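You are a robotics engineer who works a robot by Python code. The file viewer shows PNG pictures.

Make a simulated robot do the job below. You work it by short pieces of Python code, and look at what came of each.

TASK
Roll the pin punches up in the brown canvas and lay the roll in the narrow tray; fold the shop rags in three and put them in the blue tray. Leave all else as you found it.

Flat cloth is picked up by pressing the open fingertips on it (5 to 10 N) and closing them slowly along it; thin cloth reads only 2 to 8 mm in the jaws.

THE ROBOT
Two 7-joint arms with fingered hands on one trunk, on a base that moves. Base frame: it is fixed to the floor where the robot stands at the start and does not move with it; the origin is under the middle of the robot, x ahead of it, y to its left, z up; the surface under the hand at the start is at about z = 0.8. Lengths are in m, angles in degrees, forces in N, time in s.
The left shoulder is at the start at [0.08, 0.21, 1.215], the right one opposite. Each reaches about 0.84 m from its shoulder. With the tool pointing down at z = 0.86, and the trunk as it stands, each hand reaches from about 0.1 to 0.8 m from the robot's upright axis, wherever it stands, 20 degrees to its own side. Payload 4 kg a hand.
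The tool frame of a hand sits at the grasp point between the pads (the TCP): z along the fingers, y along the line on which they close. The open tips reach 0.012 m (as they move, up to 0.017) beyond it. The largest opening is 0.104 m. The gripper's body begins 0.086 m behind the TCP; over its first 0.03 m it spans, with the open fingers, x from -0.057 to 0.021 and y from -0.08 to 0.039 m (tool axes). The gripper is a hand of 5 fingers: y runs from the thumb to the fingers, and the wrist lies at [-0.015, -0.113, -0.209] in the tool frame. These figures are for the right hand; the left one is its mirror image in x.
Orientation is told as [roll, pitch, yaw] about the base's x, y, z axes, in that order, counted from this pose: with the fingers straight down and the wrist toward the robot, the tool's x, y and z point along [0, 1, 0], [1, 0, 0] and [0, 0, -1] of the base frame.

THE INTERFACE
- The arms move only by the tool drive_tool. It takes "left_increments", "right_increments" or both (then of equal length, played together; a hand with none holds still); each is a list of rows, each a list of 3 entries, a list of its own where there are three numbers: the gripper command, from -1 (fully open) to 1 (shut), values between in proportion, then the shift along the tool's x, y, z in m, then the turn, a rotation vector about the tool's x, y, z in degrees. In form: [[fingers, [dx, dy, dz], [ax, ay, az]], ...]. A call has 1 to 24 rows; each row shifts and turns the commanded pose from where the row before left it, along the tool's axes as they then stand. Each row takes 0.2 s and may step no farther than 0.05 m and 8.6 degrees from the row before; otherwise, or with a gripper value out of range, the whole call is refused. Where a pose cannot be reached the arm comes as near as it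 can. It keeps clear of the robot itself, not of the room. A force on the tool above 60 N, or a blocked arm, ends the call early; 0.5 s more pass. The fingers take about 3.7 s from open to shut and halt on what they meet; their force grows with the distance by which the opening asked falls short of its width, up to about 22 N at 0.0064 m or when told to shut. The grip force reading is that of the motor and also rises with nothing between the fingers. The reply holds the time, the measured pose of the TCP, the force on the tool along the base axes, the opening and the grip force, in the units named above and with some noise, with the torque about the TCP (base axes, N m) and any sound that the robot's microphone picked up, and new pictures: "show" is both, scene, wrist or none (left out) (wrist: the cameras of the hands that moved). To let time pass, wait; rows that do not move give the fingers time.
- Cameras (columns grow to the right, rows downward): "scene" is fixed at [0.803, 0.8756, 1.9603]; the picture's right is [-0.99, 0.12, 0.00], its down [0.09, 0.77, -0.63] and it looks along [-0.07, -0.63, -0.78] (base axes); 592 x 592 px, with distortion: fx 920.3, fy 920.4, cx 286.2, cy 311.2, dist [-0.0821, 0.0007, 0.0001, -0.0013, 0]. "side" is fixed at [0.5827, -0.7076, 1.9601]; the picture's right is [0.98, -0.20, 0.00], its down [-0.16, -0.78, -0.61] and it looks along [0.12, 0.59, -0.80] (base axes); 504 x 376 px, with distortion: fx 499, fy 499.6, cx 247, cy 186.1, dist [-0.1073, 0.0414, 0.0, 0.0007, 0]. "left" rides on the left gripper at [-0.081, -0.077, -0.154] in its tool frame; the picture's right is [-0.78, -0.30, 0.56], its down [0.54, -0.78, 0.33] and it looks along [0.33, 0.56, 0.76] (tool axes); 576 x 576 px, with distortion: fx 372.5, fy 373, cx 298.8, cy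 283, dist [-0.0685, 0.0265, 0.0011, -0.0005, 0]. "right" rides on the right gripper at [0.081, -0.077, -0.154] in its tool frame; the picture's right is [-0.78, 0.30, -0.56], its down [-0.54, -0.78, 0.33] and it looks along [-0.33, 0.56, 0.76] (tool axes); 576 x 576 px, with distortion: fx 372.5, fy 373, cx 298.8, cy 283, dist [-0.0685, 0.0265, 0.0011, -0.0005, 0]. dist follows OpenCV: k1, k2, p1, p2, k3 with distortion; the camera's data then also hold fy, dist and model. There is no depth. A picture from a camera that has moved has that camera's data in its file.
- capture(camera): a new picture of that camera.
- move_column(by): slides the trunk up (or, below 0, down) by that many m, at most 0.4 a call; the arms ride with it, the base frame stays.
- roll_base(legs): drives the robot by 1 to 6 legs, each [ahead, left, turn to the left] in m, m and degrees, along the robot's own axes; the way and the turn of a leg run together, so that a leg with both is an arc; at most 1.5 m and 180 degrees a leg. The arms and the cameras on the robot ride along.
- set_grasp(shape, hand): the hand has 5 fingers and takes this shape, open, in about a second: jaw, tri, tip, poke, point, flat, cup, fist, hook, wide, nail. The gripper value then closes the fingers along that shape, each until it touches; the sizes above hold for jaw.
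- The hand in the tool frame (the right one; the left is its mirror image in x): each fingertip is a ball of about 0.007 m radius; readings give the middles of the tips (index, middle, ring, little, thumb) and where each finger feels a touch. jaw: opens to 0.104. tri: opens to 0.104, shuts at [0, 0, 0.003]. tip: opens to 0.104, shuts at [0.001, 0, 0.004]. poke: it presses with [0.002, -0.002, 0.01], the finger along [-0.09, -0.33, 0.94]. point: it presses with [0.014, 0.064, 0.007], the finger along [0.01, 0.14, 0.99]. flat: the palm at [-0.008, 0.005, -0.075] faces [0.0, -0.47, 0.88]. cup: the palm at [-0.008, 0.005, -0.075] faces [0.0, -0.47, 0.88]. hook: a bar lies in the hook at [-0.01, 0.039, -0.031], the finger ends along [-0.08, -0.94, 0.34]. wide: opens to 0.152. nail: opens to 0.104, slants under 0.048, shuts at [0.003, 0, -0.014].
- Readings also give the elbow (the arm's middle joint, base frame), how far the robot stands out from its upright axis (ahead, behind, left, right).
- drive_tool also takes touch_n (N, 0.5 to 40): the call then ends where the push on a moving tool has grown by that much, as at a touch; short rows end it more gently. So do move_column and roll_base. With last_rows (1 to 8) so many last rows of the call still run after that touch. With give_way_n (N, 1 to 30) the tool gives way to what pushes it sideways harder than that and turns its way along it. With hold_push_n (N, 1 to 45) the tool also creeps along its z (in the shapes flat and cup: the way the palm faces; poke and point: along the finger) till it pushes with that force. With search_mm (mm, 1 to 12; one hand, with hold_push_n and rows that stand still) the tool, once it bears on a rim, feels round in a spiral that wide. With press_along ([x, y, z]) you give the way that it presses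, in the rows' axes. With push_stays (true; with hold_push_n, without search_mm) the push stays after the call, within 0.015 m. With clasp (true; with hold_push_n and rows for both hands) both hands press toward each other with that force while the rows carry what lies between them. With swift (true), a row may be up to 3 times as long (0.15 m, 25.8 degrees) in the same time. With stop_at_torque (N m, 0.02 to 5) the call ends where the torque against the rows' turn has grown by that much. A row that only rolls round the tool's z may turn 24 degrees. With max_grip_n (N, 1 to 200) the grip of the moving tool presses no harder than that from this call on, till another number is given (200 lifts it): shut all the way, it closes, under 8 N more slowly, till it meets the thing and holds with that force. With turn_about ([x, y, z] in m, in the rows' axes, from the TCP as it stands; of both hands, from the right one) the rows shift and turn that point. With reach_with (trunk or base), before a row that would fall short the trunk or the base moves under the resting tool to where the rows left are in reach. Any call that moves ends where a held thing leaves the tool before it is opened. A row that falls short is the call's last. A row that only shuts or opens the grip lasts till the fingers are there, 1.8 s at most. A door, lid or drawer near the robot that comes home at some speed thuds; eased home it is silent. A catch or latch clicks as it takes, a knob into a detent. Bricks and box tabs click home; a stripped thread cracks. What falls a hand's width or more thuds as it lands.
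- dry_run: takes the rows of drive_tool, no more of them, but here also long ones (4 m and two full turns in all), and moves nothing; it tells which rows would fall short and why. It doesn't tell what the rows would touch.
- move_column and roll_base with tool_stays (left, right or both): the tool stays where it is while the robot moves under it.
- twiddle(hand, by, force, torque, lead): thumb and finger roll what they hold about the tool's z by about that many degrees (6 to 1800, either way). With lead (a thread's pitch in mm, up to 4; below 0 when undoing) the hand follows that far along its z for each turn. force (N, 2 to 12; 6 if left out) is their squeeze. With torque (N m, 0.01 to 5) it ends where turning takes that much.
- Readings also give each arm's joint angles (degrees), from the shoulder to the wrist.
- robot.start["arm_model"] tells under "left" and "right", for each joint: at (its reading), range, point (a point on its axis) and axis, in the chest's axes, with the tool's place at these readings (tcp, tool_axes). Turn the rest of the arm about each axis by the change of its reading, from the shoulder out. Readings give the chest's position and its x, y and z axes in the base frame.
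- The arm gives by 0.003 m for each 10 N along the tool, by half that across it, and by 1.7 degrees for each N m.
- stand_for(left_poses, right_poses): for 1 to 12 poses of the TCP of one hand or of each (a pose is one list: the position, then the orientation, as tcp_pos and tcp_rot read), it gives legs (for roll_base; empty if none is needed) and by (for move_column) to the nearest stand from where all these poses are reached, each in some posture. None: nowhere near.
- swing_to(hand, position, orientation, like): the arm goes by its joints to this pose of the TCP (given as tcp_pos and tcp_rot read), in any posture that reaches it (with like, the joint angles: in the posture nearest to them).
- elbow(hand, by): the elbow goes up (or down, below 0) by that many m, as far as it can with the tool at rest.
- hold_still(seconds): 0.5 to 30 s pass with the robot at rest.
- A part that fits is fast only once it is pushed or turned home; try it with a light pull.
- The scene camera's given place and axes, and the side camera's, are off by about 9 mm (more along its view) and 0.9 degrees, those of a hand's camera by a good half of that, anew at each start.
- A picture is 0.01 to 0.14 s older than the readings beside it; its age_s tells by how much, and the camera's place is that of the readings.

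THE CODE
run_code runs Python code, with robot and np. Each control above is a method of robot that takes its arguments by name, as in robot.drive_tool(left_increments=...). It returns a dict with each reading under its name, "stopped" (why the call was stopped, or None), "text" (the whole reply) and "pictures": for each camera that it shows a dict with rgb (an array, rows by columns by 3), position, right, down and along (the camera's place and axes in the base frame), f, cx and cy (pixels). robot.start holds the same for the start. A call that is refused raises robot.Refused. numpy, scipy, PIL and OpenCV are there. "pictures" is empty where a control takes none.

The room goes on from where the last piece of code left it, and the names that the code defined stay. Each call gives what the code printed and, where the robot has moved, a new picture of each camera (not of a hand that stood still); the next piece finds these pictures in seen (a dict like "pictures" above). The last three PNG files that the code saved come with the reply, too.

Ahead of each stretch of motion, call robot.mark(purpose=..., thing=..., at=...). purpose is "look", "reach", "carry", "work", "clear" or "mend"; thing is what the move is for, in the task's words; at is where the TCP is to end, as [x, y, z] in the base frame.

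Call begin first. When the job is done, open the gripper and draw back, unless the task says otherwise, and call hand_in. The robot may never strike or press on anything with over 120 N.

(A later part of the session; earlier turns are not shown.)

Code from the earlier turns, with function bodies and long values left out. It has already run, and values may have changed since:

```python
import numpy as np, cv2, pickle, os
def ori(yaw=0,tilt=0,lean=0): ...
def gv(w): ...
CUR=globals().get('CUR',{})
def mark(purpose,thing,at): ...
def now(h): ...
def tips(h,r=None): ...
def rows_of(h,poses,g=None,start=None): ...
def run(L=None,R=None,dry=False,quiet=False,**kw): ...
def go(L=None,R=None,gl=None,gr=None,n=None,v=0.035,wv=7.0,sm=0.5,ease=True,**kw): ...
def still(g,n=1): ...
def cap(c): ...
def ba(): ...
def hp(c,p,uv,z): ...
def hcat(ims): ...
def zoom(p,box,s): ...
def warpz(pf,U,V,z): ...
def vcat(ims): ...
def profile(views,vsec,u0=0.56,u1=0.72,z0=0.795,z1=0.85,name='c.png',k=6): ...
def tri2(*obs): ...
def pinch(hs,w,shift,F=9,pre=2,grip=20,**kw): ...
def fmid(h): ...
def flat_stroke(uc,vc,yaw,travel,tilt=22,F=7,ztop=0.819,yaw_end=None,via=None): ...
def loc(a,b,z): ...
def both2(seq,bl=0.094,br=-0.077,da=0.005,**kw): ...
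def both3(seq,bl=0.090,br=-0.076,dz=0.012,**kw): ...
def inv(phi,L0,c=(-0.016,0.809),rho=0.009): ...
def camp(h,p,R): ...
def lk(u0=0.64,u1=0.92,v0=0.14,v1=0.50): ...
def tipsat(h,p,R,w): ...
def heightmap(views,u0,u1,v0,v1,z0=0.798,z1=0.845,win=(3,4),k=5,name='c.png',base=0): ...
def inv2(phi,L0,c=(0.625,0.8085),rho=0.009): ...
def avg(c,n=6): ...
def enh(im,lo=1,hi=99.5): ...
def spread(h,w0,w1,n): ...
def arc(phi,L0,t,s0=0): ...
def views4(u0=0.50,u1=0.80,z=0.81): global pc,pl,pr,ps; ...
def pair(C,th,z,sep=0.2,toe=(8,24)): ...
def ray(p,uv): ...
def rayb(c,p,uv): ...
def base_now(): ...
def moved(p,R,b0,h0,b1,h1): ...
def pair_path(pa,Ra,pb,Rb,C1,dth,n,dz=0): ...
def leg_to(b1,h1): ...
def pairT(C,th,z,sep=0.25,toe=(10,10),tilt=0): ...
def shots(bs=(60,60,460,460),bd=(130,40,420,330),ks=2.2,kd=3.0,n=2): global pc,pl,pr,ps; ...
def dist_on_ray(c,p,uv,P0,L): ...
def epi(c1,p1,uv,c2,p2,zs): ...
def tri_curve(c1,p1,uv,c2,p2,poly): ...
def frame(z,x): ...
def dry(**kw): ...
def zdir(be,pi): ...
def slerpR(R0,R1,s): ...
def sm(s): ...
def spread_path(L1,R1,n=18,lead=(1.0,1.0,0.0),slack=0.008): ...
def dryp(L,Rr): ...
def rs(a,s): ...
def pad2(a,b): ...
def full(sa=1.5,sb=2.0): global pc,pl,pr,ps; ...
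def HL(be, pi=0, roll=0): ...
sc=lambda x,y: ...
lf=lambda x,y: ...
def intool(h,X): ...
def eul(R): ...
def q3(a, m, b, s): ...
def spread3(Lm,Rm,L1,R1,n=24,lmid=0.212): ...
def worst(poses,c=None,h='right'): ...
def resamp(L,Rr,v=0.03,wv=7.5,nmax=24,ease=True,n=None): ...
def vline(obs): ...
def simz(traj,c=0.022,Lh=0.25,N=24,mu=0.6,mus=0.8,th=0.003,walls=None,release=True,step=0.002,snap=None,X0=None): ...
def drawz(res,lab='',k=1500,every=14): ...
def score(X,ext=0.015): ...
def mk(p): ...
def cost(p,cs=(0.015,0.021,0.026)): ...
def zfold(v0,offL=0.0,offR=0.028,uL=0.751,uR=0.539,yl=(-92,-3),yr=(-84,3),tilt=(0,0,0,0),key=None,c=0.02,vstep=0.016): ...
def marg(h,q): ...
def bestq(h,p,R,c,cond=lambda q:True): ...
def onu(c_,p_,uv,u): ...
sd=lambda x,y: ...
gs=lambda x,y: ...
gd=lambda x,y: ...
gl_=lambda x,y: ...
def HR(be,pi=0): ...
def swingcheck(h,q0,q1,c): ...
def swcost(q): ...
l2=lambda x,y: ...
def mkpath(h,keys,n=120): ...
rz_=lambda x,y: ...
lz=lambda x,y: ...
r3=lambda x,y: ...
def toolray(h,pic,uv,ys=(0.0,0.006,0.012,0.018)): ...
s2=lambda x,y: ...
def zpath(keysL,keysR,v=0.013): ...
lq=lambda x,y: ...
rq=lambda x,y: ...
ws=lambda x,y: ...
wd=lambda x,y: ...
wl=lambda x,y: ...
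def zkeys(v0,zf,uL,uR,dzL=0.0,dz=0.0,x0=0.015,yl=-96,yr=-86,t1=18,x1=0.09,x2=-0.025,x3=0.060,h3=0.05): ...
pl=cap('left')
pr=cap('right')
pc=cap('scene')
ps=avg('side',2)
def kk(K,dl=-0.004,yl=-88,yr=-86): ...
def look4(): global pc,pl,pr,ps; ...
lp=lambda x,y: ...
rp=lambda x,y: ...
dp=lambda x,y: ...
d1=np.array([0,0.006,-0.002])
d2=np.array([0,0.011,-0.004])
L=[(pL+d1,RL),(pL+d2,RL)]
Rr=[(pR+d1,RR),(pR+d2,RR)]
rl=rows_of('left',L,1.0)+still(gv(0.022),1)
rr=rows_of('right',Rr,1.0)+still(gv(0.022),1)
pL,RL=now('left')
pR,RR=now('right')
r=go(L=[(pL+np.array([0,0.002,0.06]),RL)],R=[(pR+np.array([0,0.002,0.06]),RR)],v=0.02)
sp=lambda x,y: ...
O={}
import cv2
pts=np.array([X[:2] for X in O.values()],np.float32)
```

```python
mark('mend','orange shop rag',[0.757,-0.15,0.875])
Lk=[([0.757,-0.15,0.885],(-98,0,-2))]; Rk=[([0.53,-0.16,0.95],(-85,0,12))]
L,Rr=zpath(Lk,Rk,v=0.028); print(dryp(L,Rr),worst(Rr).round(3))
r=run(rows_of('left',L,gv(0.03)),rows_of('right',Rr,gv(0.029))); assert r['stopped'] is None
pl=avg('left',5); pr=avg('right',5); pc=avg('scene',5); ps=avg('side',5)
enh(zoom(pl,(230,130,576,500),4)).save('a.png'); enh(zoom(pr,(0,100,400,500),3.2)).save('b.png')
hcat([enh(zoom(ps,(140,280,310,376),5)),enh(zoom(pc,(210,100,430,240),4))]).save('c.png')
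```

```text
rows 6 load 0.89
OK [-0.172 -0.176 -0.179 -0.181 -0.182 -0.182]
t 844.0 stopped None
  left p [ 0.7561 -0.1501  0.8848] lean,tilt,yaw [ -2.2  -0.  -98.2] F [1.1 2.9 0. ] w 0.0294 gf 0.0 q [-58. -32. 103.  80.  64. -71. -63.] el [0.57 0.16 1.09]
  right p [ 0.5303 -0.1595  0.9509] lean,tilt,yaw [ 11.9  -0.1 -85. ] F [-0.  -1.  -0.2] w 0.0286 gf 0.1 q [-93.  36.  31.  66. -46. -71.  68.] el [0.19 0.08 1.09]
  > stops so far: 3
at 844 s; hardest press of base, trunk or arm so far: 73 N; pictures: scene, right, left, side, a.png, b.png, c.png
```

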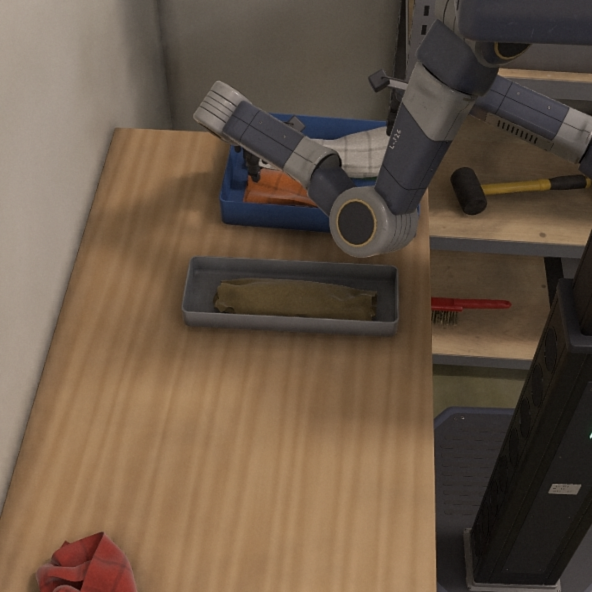

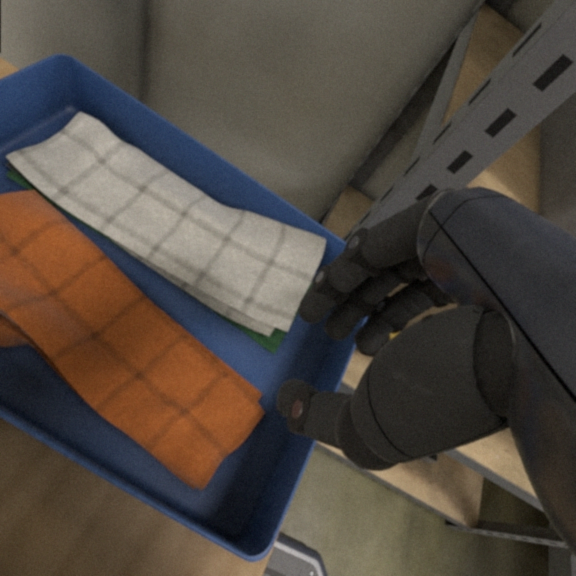

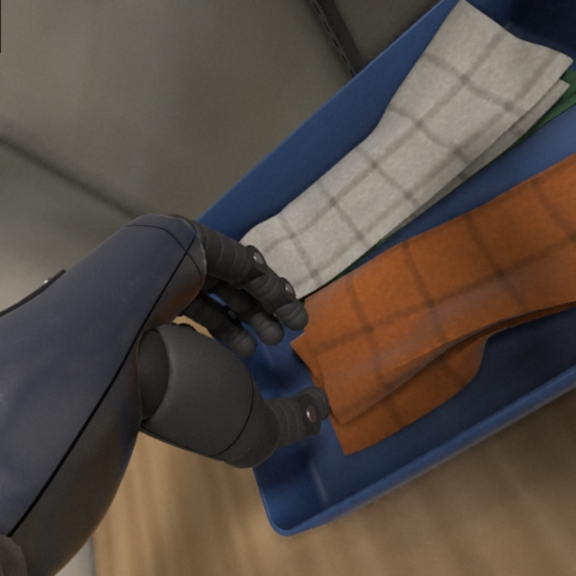

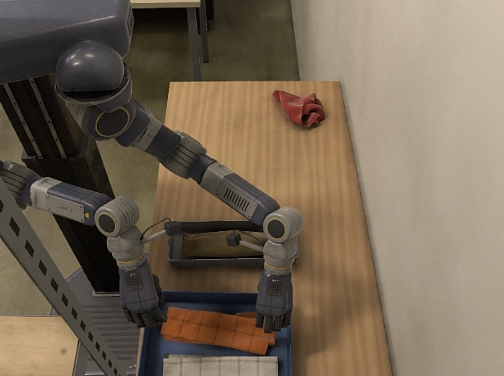

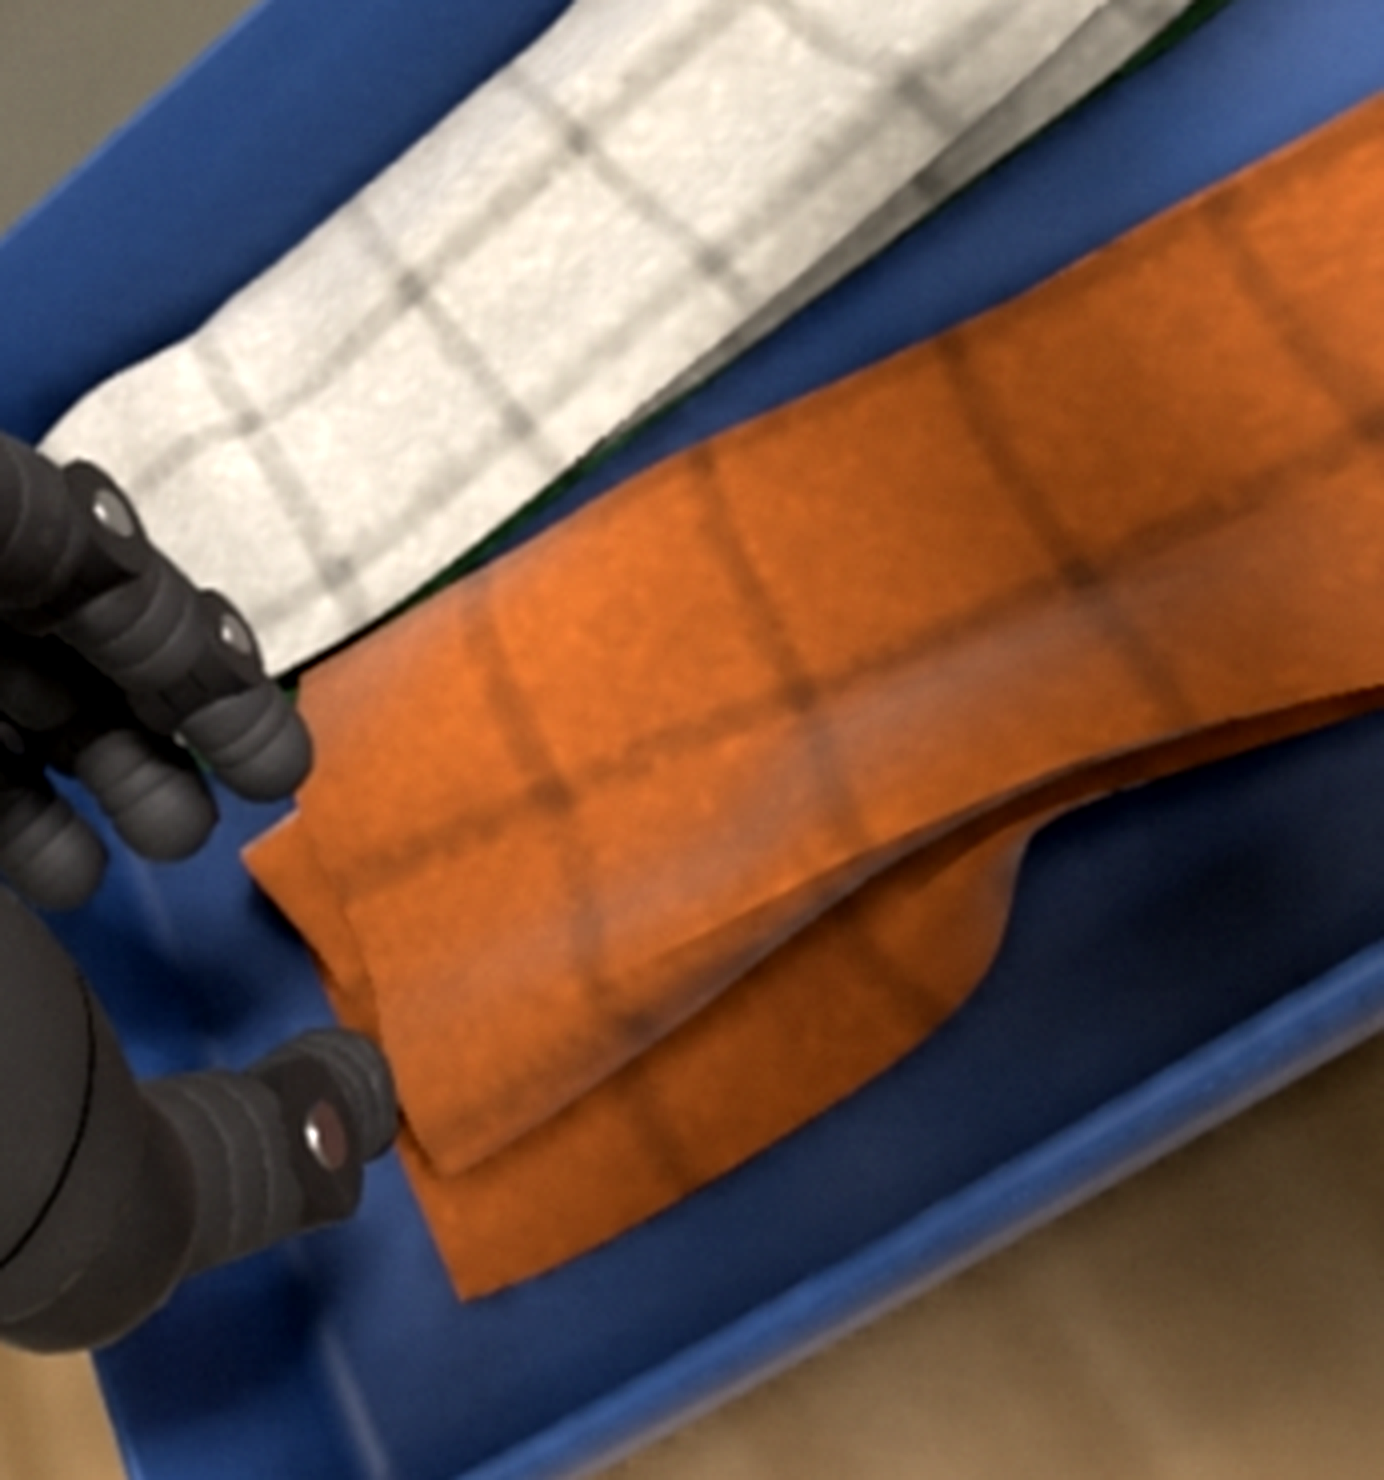

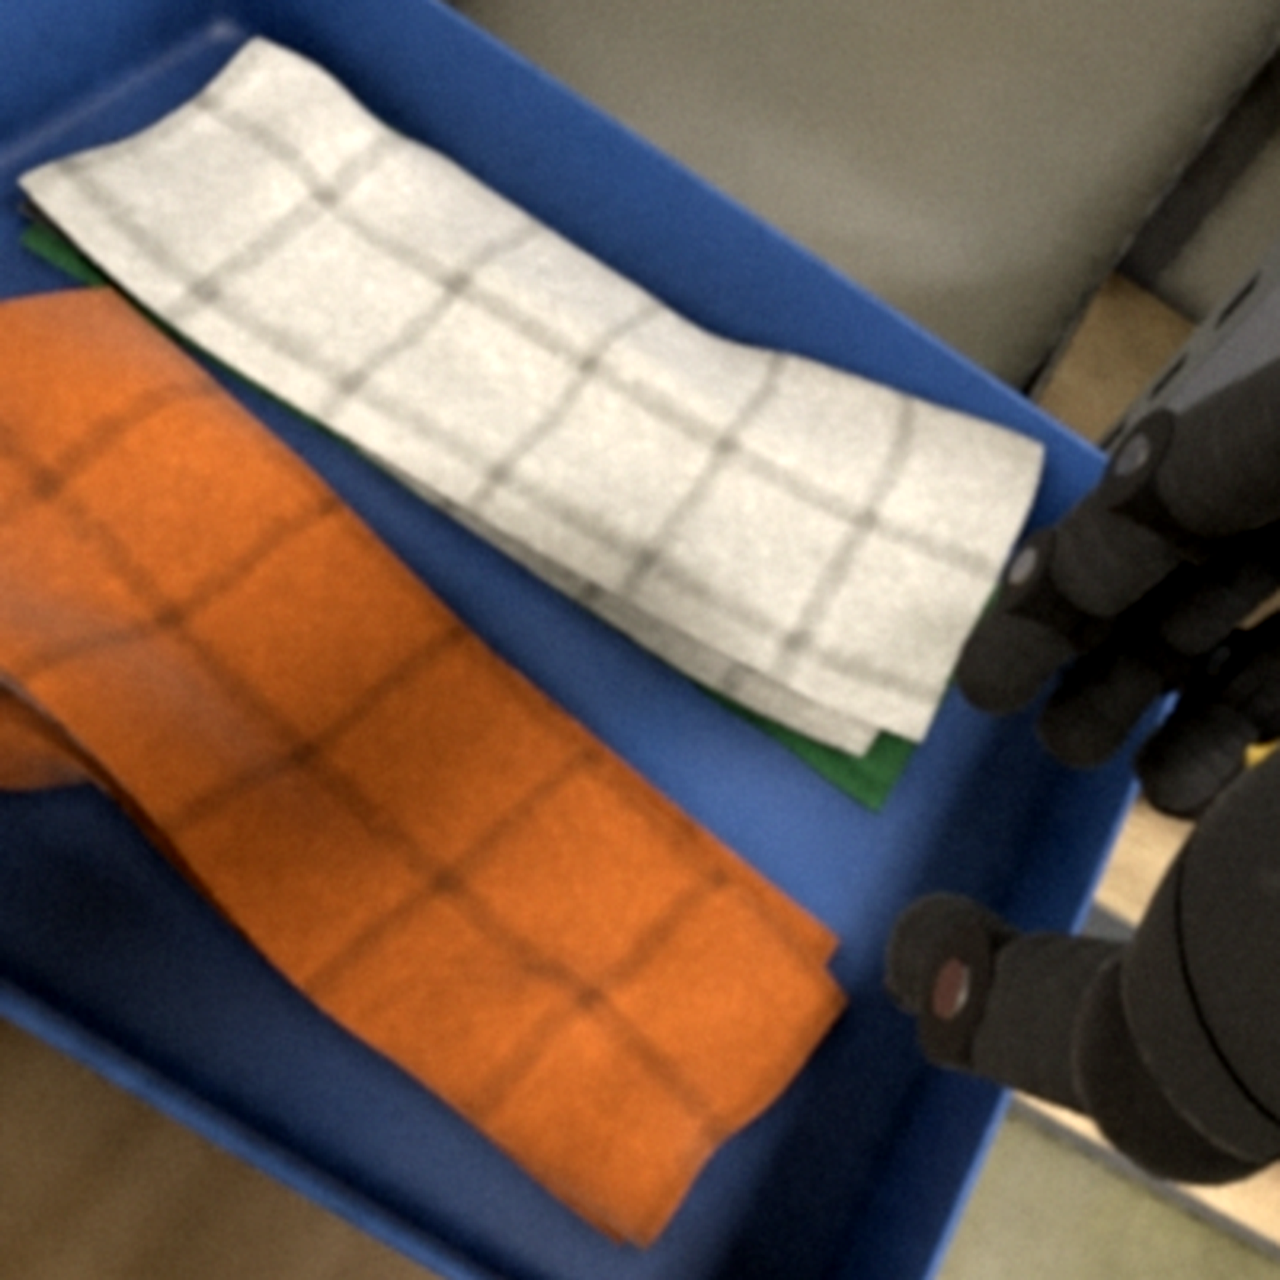

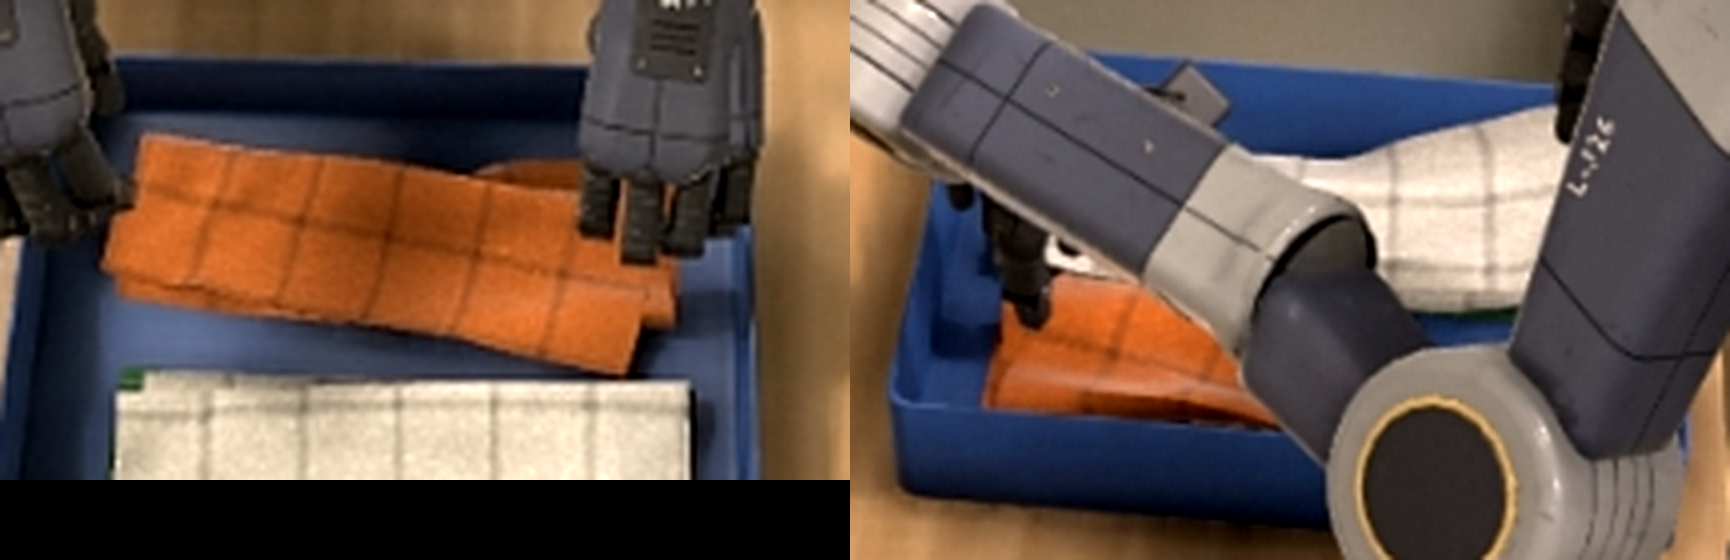

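```python
lp=lambda x,y:(230+x/4,130+y/4); rp=lambda x,y:(x/3.2,100+y/3.2); dp=lambda x,y:(140+x/5,280+y/5); dp8=lambda x,y:(125+x/8,270+y/8); sp=lambda x,y:(210+(x-850)/4,100+y/4)
T_=dict(r1c1=[('left',pl,lp(555,795)),('right',pr,rp(45,485)),('side',ps,dp(562,268))],r1c2=[('left',pl,lp(803,695)),('right',pr,rp(168,617)),('side',ps,dp(476,248))],r1c3=[('left',pl,lp(1075,572)),('right',pr,rp(308,752)),('side',ps,dp(388,232))],r1c4=[('left',pl,lp(1378,425)),('right',pr,rp(443,878)),('side',ps,dp(302,218))],r1c5=[('right',pr,rp(592,997)),('side',ps,dp(215,200))],
 TL=[('left',pl,lp(300,683)),('right',pr,rp(113,288)),('side',ps,dp(626,375))],t1=[('left',pl,lp(472,590)),('right',pr,rp(212,378)),('side',ps,dp(543,360))],t2=[('left',pl,lp(700,447)),('right',pr,rp(337,497)),('side',ps,dp(455,335))],t3=[('left',pl,lp(945,333)),('right',pr,rp(467,628)),('side',ps,dp(368,322))],
 F1L=[('left',pl,lp(243,852)),('side',ps,dp(672,328))],F2L=[('left',pl,lp(443,1178)),('side',ps,dp8(1165,402))],BL0=[('left',pl,lp(465,1302)),('side',ps,dp8(1195,345))],b1=[('left',pl,lp(690,1195)),('side',ps,dp8(1070,338))],b2=[('left',pl,lp(940,1028)),('side',ps,dp8(930,342))],
 f2c1=[('left',pl,lp(605,985)),('side',ps,dp8(1045,400))],f2c2=[('left',pl,lp(862,852)),('side',ps,dp8(903,370))],f2c3=[('left',pl,lp(1192,728)),('side',ps,dp(398,168))],
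 F2R=[('right',pr,rp(645,1248)),('side',ps,dp(145,135))],TR=[('right',pr,rp(848,998)),('side',ps,dp(104,268))],F1R=[('right',pr,rp(838,942)),('side',ps,dp(118,296))],
 wTR=[('right',pr,rp(1044,447)),('left',pl,(461,0))],wTL=[('right',pr,rp(257,38)),('left',pl,lp(40,445))],wF2R=[('right',pr,rp(922,740)),('left',pl,(573,61))])
O={}
for k_,o in T_.items():
    O[k_],e=tri2(*o); print(k_,O[k_].round(3),e)
```

```text
r1c1 [ 0.729 -0.171  0.815] [0.0004, 0.0005, 0.0003]
r1c2 [ 0.688 -0.16   0.813] [0.0004, 0.0005, 0.0003]
r1c3 [ 0.646 -0.15   0.811] [0.0005, 0.0005, 0.0003]
r1c4 [ 0.604 -0.141  0.81 ] [0.0005, 0.0004, 0.0003]
r1c5 [ 0.561 -0.133  0.815] [0.0002, 0.0002]
TL [ 0.758 -0.223  0.812] [0.0009, 0.0008, 0.0006]
t1 [ 0.721 -0.215  0.814] [0.0018, 0.0021, 0.0021]
t2 [ 0.677 -0.204  0.818] [0.0018, 0.0008, 0.0011]
t3 [ 0.635 -0.194  0.812] [0.0013, 0.0005, 0.0018]
F1L [ 0.782 -0.201  0.813] [0.0019, 0.0019]
F2L [ 0.778 -0.134  0.807] [0.0031, 0.0031]
BL0 [ 0.787 -0.116  0.805] [0.0013, 0.0013]
b1 [ 0.748 -0.111  0.801] [0.0008, 0.0008]
b2 [ 0.704 -0.111  0.799] [0.0, 0.0]
f2c1 [ 0.738 -0.139  0.819] [0.0001, 0.0001]
f2c2 [ 0.696 -0.131  0.825] [0.0003, 0.0003]
f2c3 [ 0.651 -0.12   0.818] [0.0005, 0.0005]
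F2R [ 0.523 -0.095  0.806] [0.0003, 0.0003]
TR [ 0.507 -0.163  0.807] [0.0011, 0.0011]
F1R [ 0.514 -0.176  0.802] [0.0008, 0.0008]
wTR [ 0.53  -0.316  0.847] [0.0003, 0.0003]
wTL [ 0.778 -0.303  0.829] [0.001, 0.001]
wF2R [ 0.519 -0.229  0.818] [0.0004, 0.0004]
at 844 s; hardest press of base, trunk or arm so far: 73 N; pictures: none, as the robot has not moved
```

```python
Rm=ori(-100,-10,2); z_=0.824
mark('mend','orange shop rag',[0.74,-0.152,z_])
L,_=resamp(mkpath('left',[([0.739,-0.176,0.848],(-100,-8,2)),([0.737,-0.179,z_],(-100,-10,2))]),None,v=0.012)
print(dry(L=[([0.737,-0.179,z_],Rm),([0.741,-0.152,z_],Rm)]))
r=run(rows_of('left',L,gv(0.002)),None); assert r['stopped'] is None
print(np.array(tips('left')).round(4))
pl=cap('left'); a0=enh(zoom(pl,(230,130,576,500),2.6))
r=go(L=[([0.741,-0.153,z_],Rm)],v=0.006); assert r['stopped'] is None
pl=cap('left'); pr=cap('right'); ps=avg('side',3)
hcat([a0,enh(zoom(pl,(230,130,576,500),2.6))]).save('a.png'); enh(zoom(pr,(0,100,400,500),2.5)).save('b.png'); enh(zoom(ps,(140,280,310,376),7)).save('c.png')
```

```text
rows 8 load 0.86
OK
t 846.1 stopped None
  left p [ 0.7369 -0.1789  0.825 ] lean,tilt,yaw [   2.1  -10.3 -100. ] F [0.7 3.4 3.1] w 0.0 gf 18.3 q [-69. -30.  98.  74.  51. -62. -55.] el [0.58 0.14 1.09]
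  > stops so far: 3
[[ 0.7314 -0.1821  0.8204]
 [ 0.7469 -0.1836  0.8229]
 [ 0.7645 -0.1832  0.8259]
 [ 0.7779 -0.1902  0.8383]
 [ 0.7393 -0.1761  0.8248]]
t 848.4 stopped None
  left p [ 0.7411 -0.1533  0.8237] lean,tilt,yaw [   2.1   -9.8 -100. ] F [ 1.1  2.3 -1.2] w 0.0 gf 18.2 q [-62. -28.  97.  76.  51. -64. -60.] el [0.57 0.15 1.08]
  > stops so far: 3
at 848 s; hardest press of base, trunk or arm so far: 73 N; pictures: scene, left, side, a.png, b.png, c.png
```

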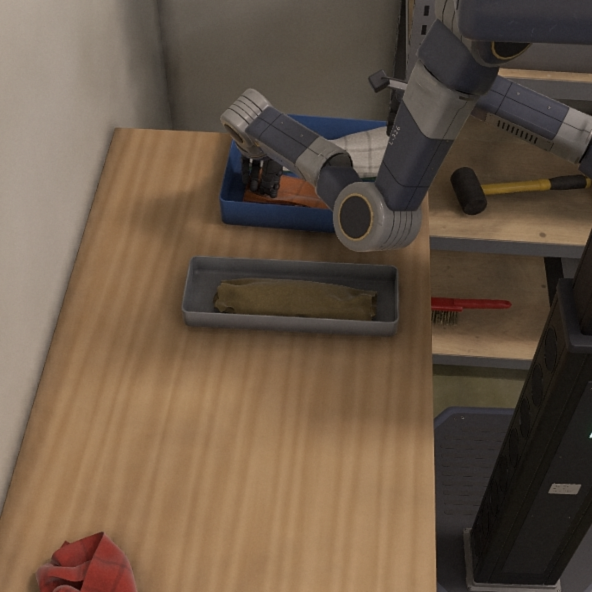

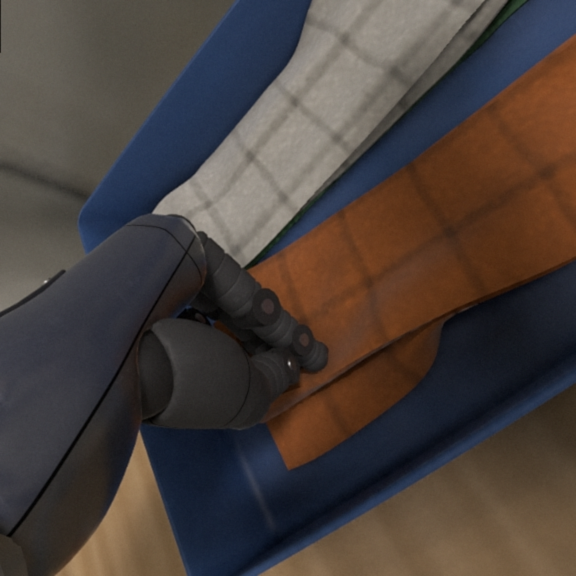

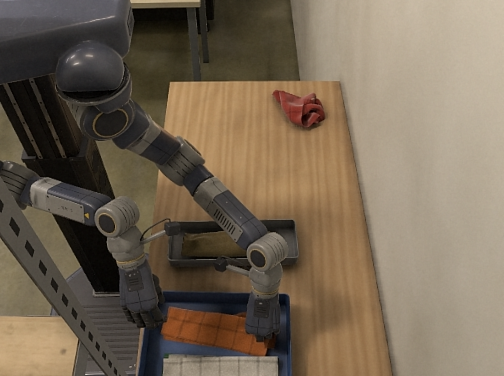

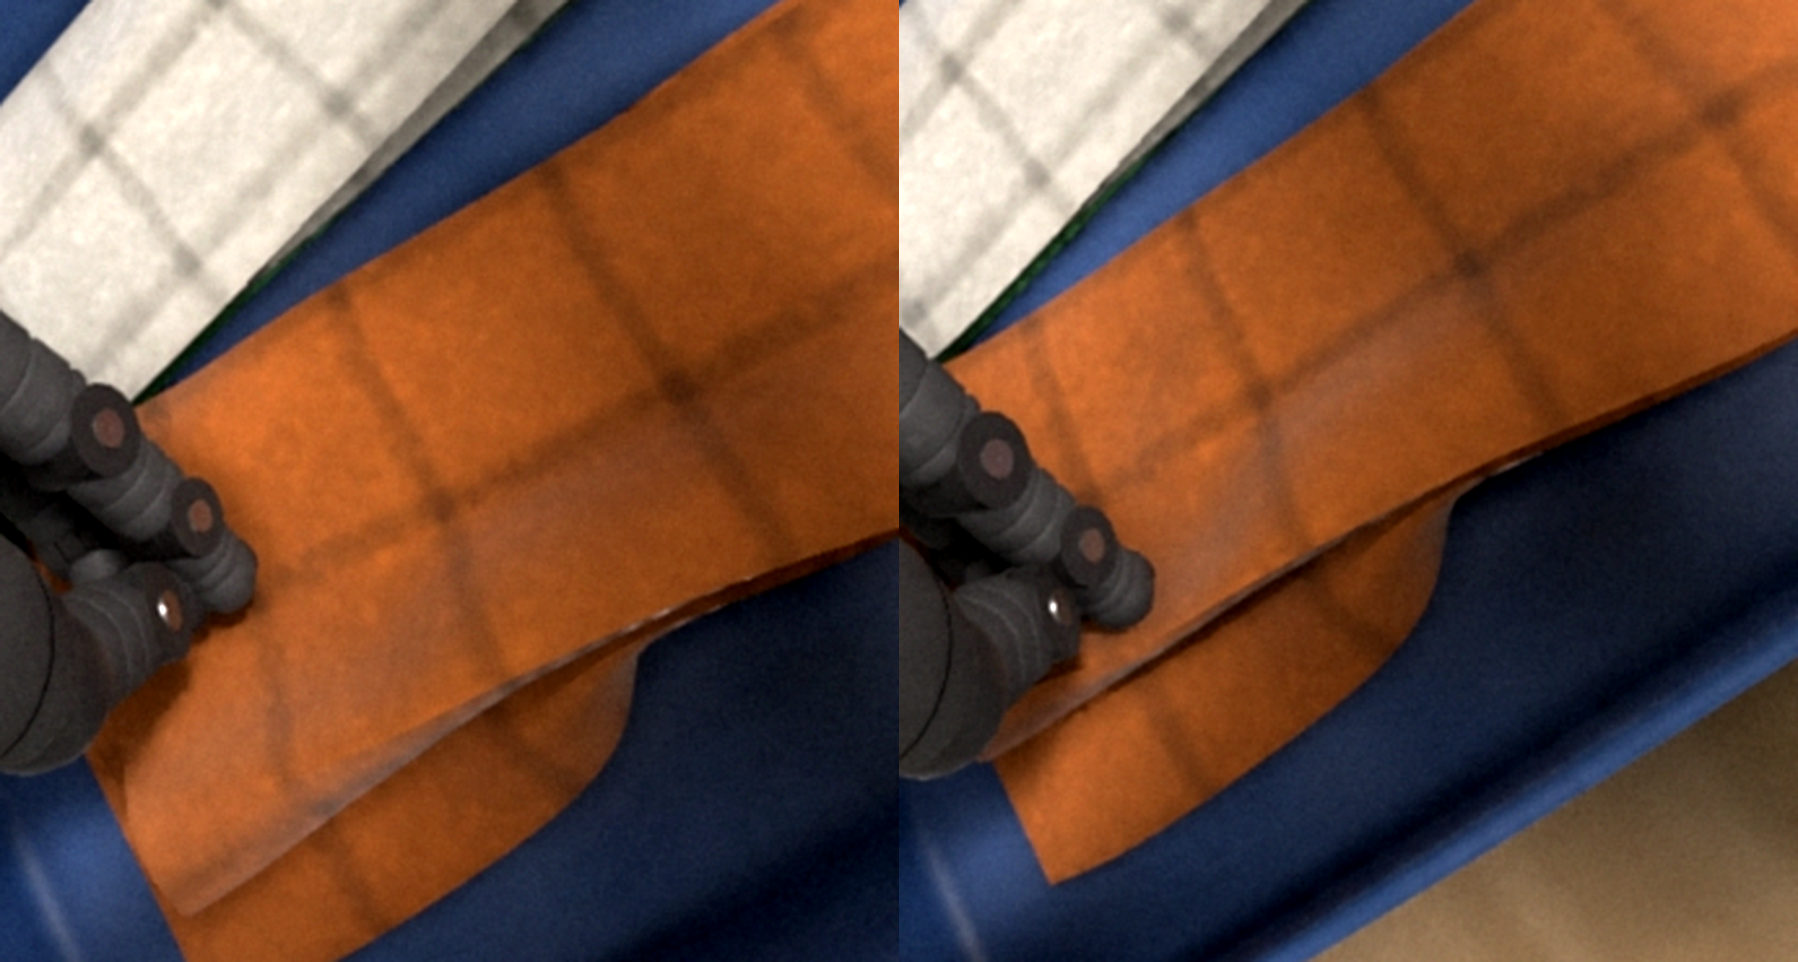

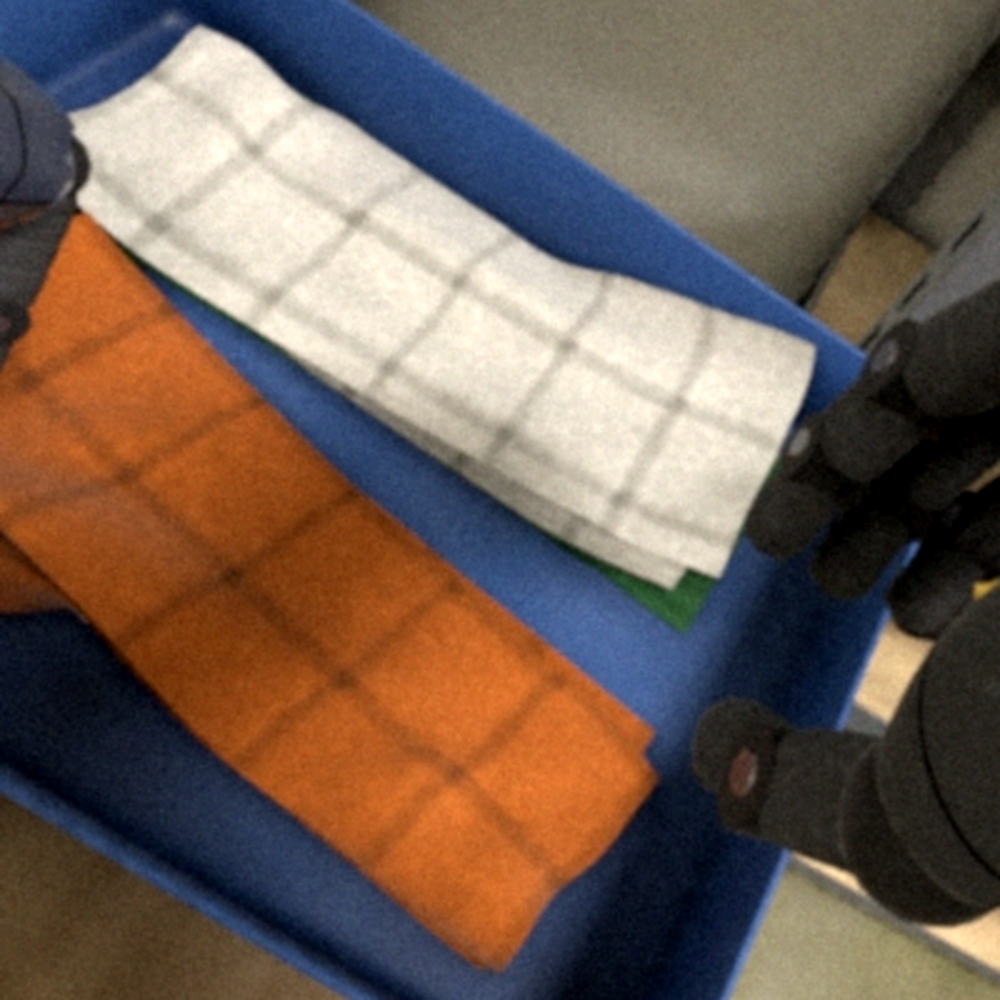

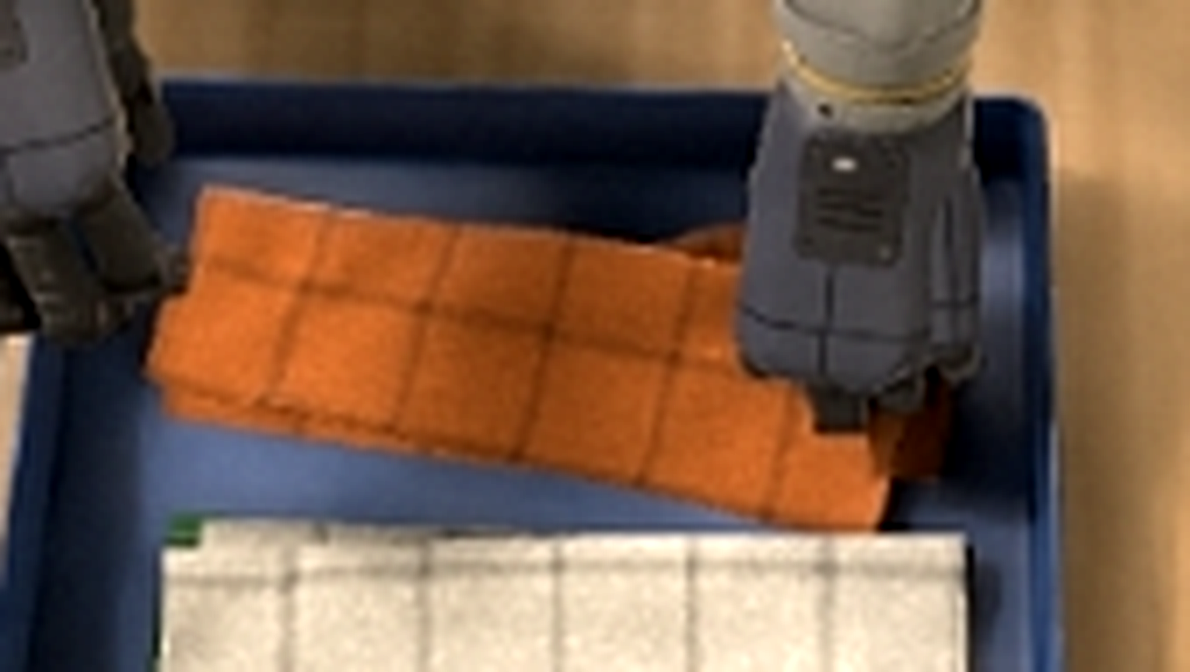

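```python
pL,RL=now('left')
rows=still(1.0,3)+rows_of('left',[(pL+np.array([0.0005*i,0.004*i,0]),RL) for i in range(1,5)],1.0)
r=run(rows,None,hold_push_n=4); assert r['stopped'] is None
print(np.array(tips('left')).round(4))
pl=cap('left'); pr=cap('right'); ps=avg('side',3)
enh(zoom(pl,(230,130,576,500),3)).save('a.png'); enh(zoom(pr,(0,100,400,500),2.5)).save('b.png'); enh(zoom(ps,(140,280,310,376),7)).save('c.png')
```

```text
t 855.1 stopped None
  left p [ 0.7443 -0.1361  0.8182] lean,tilt,yaw [  2.3  -9.7 -99.9] F [1.3 1.  3.5] w 0.0 gf 18.0 q [-58. -28.  96.  76.  52. -64. -64.] el [0.56 0.16 1.08]
  > stops so far: 3
[[ 0.7388 -0.1336  0.8164]
 [ 0.7567 -0.1425  0.8136]
 [ 0.7718 -0.1404  0.8192]
 [ 0.7847 -0.1466  0.8314]
 [ 0.747  -0.141   0.8183]]
at 858 s; hardest press of base, trunk or arm so far: 73 N; pictures: scene, left, side, a.png, b.png, c.png
```

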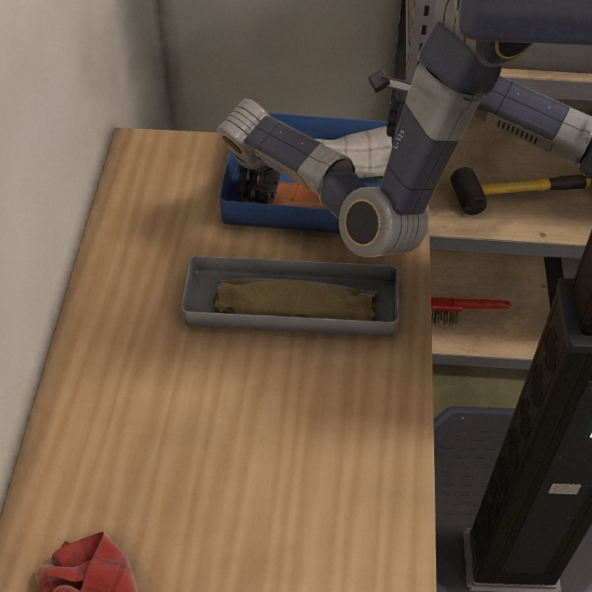

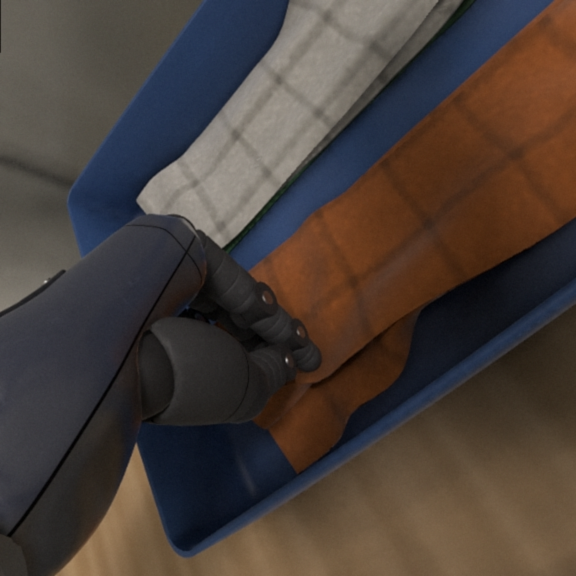

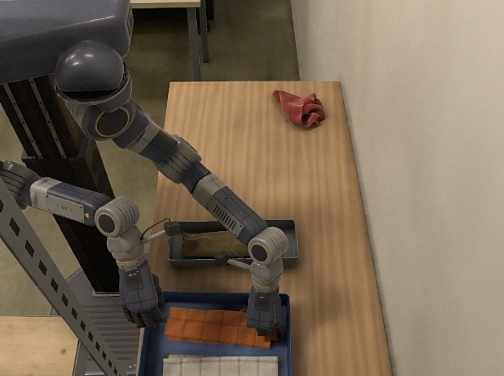

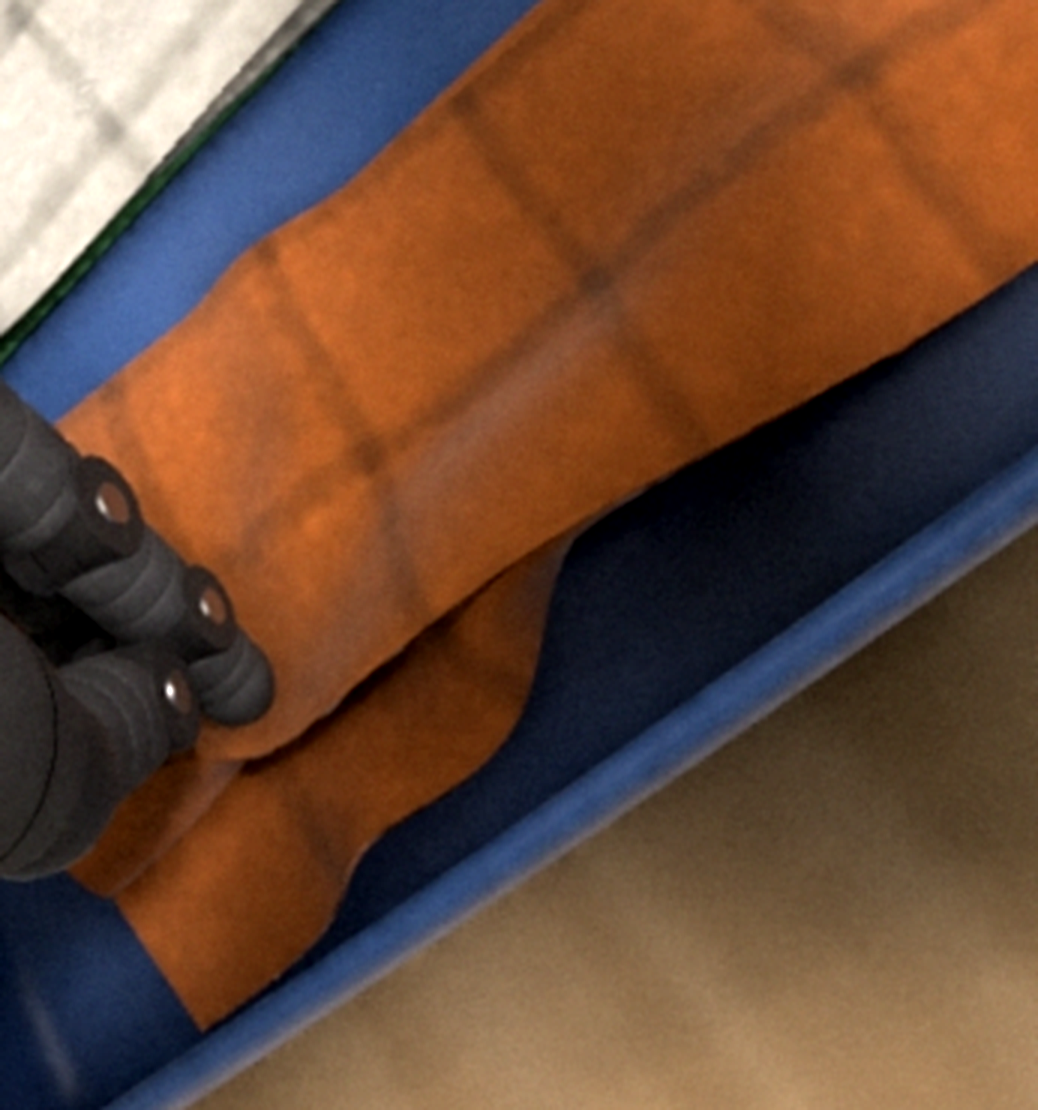

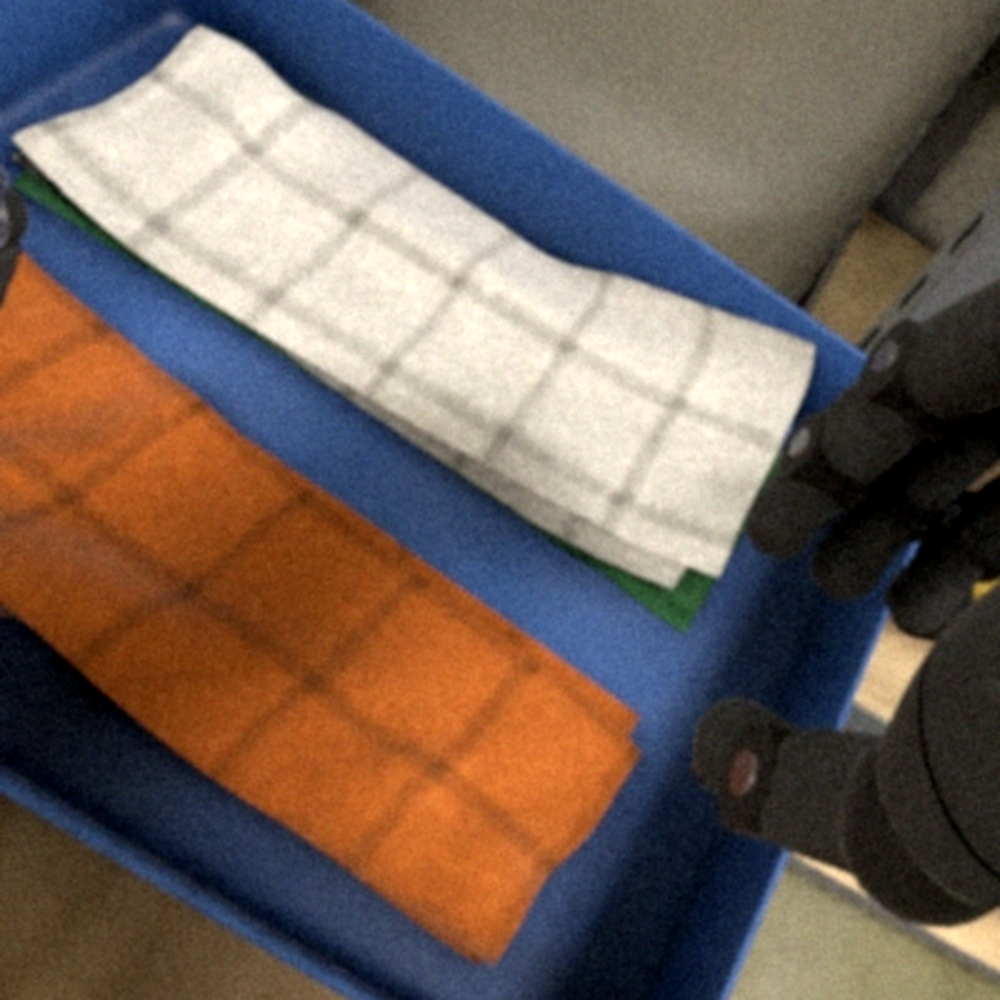

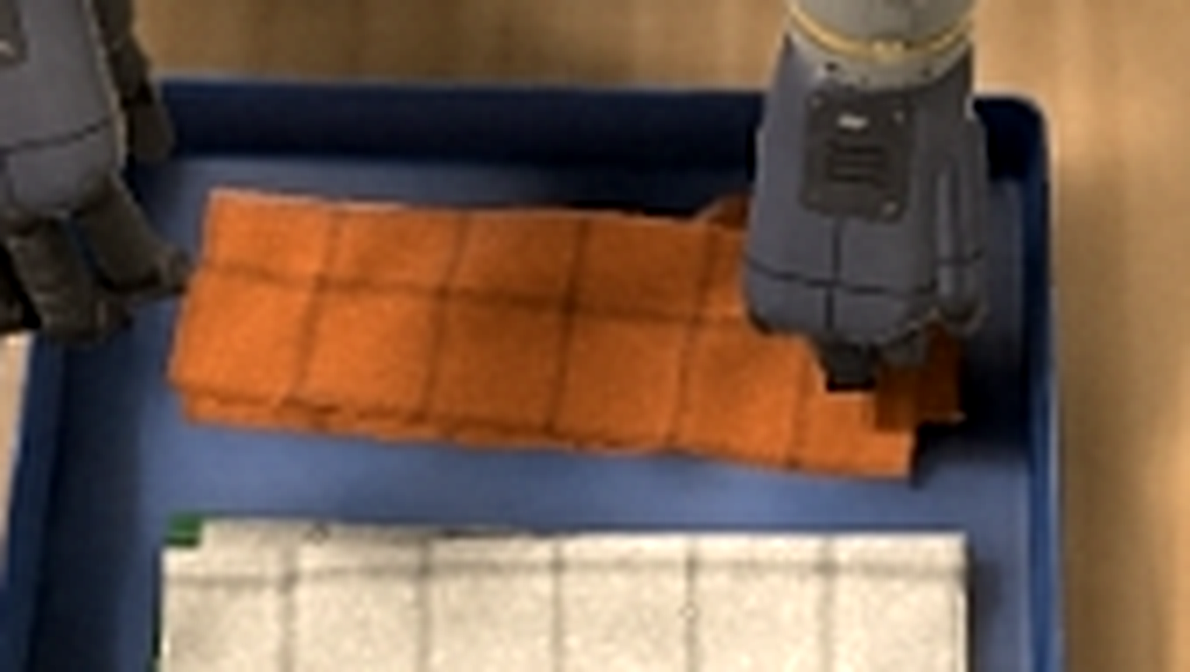

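```python
mark('mend','orange shop rag',[0.755,-0.195,0.82])
pL,RL=now('left')
L,_=resamp(mkpath('left',[(pL+np.array([0,-0.003,0.016]),(-100,-10,2)),([0.752,-0.19,0.852],(-97,-12,0))]),None,v=0.014)
rows=rows_of('left',L,1.0)
for i in range(2,len(rows)): rows[i][0]=gv(0.02)
r=run(rows,None); assert r['stopped'] is None
r=run(still(gv(0.02),1),None) if CUR['left_gripper_width']<0.017 else r
pl=avg('left',4); pr=avg('right',4); pc=avg('scene',3); ps=avg('side',4)
enh(zoom(pl,(200,180,560,520),4)).save('a.png'); enh(zoom(pr,(0,100,300,400),3.5)).save('b.png'); hcat([enh(zoom(ps,(140,280,310,376),5)),enh(zoom(pc,(210,100,430,240),4))]).save('c.png')
```

```text
rows 7 load 0.85
t 860.2 stopped None
  left p [ 0.7516 -0.1896  0.8505] lean,tilt,yaw [ -0.5 -12.1 -97.2] F [-0.1  3.8 -0.4] w 0.02 gf 0.1 q [-75. -35. 102.  73.  53. -66. -47.] el [0.61 0.13 1.1 ]
  > stops so far: 3
at 860 s; hardest press of base, trunk or arm so far: 73 N; pictures: scene, left, side, a.png, b.png, c.png
```

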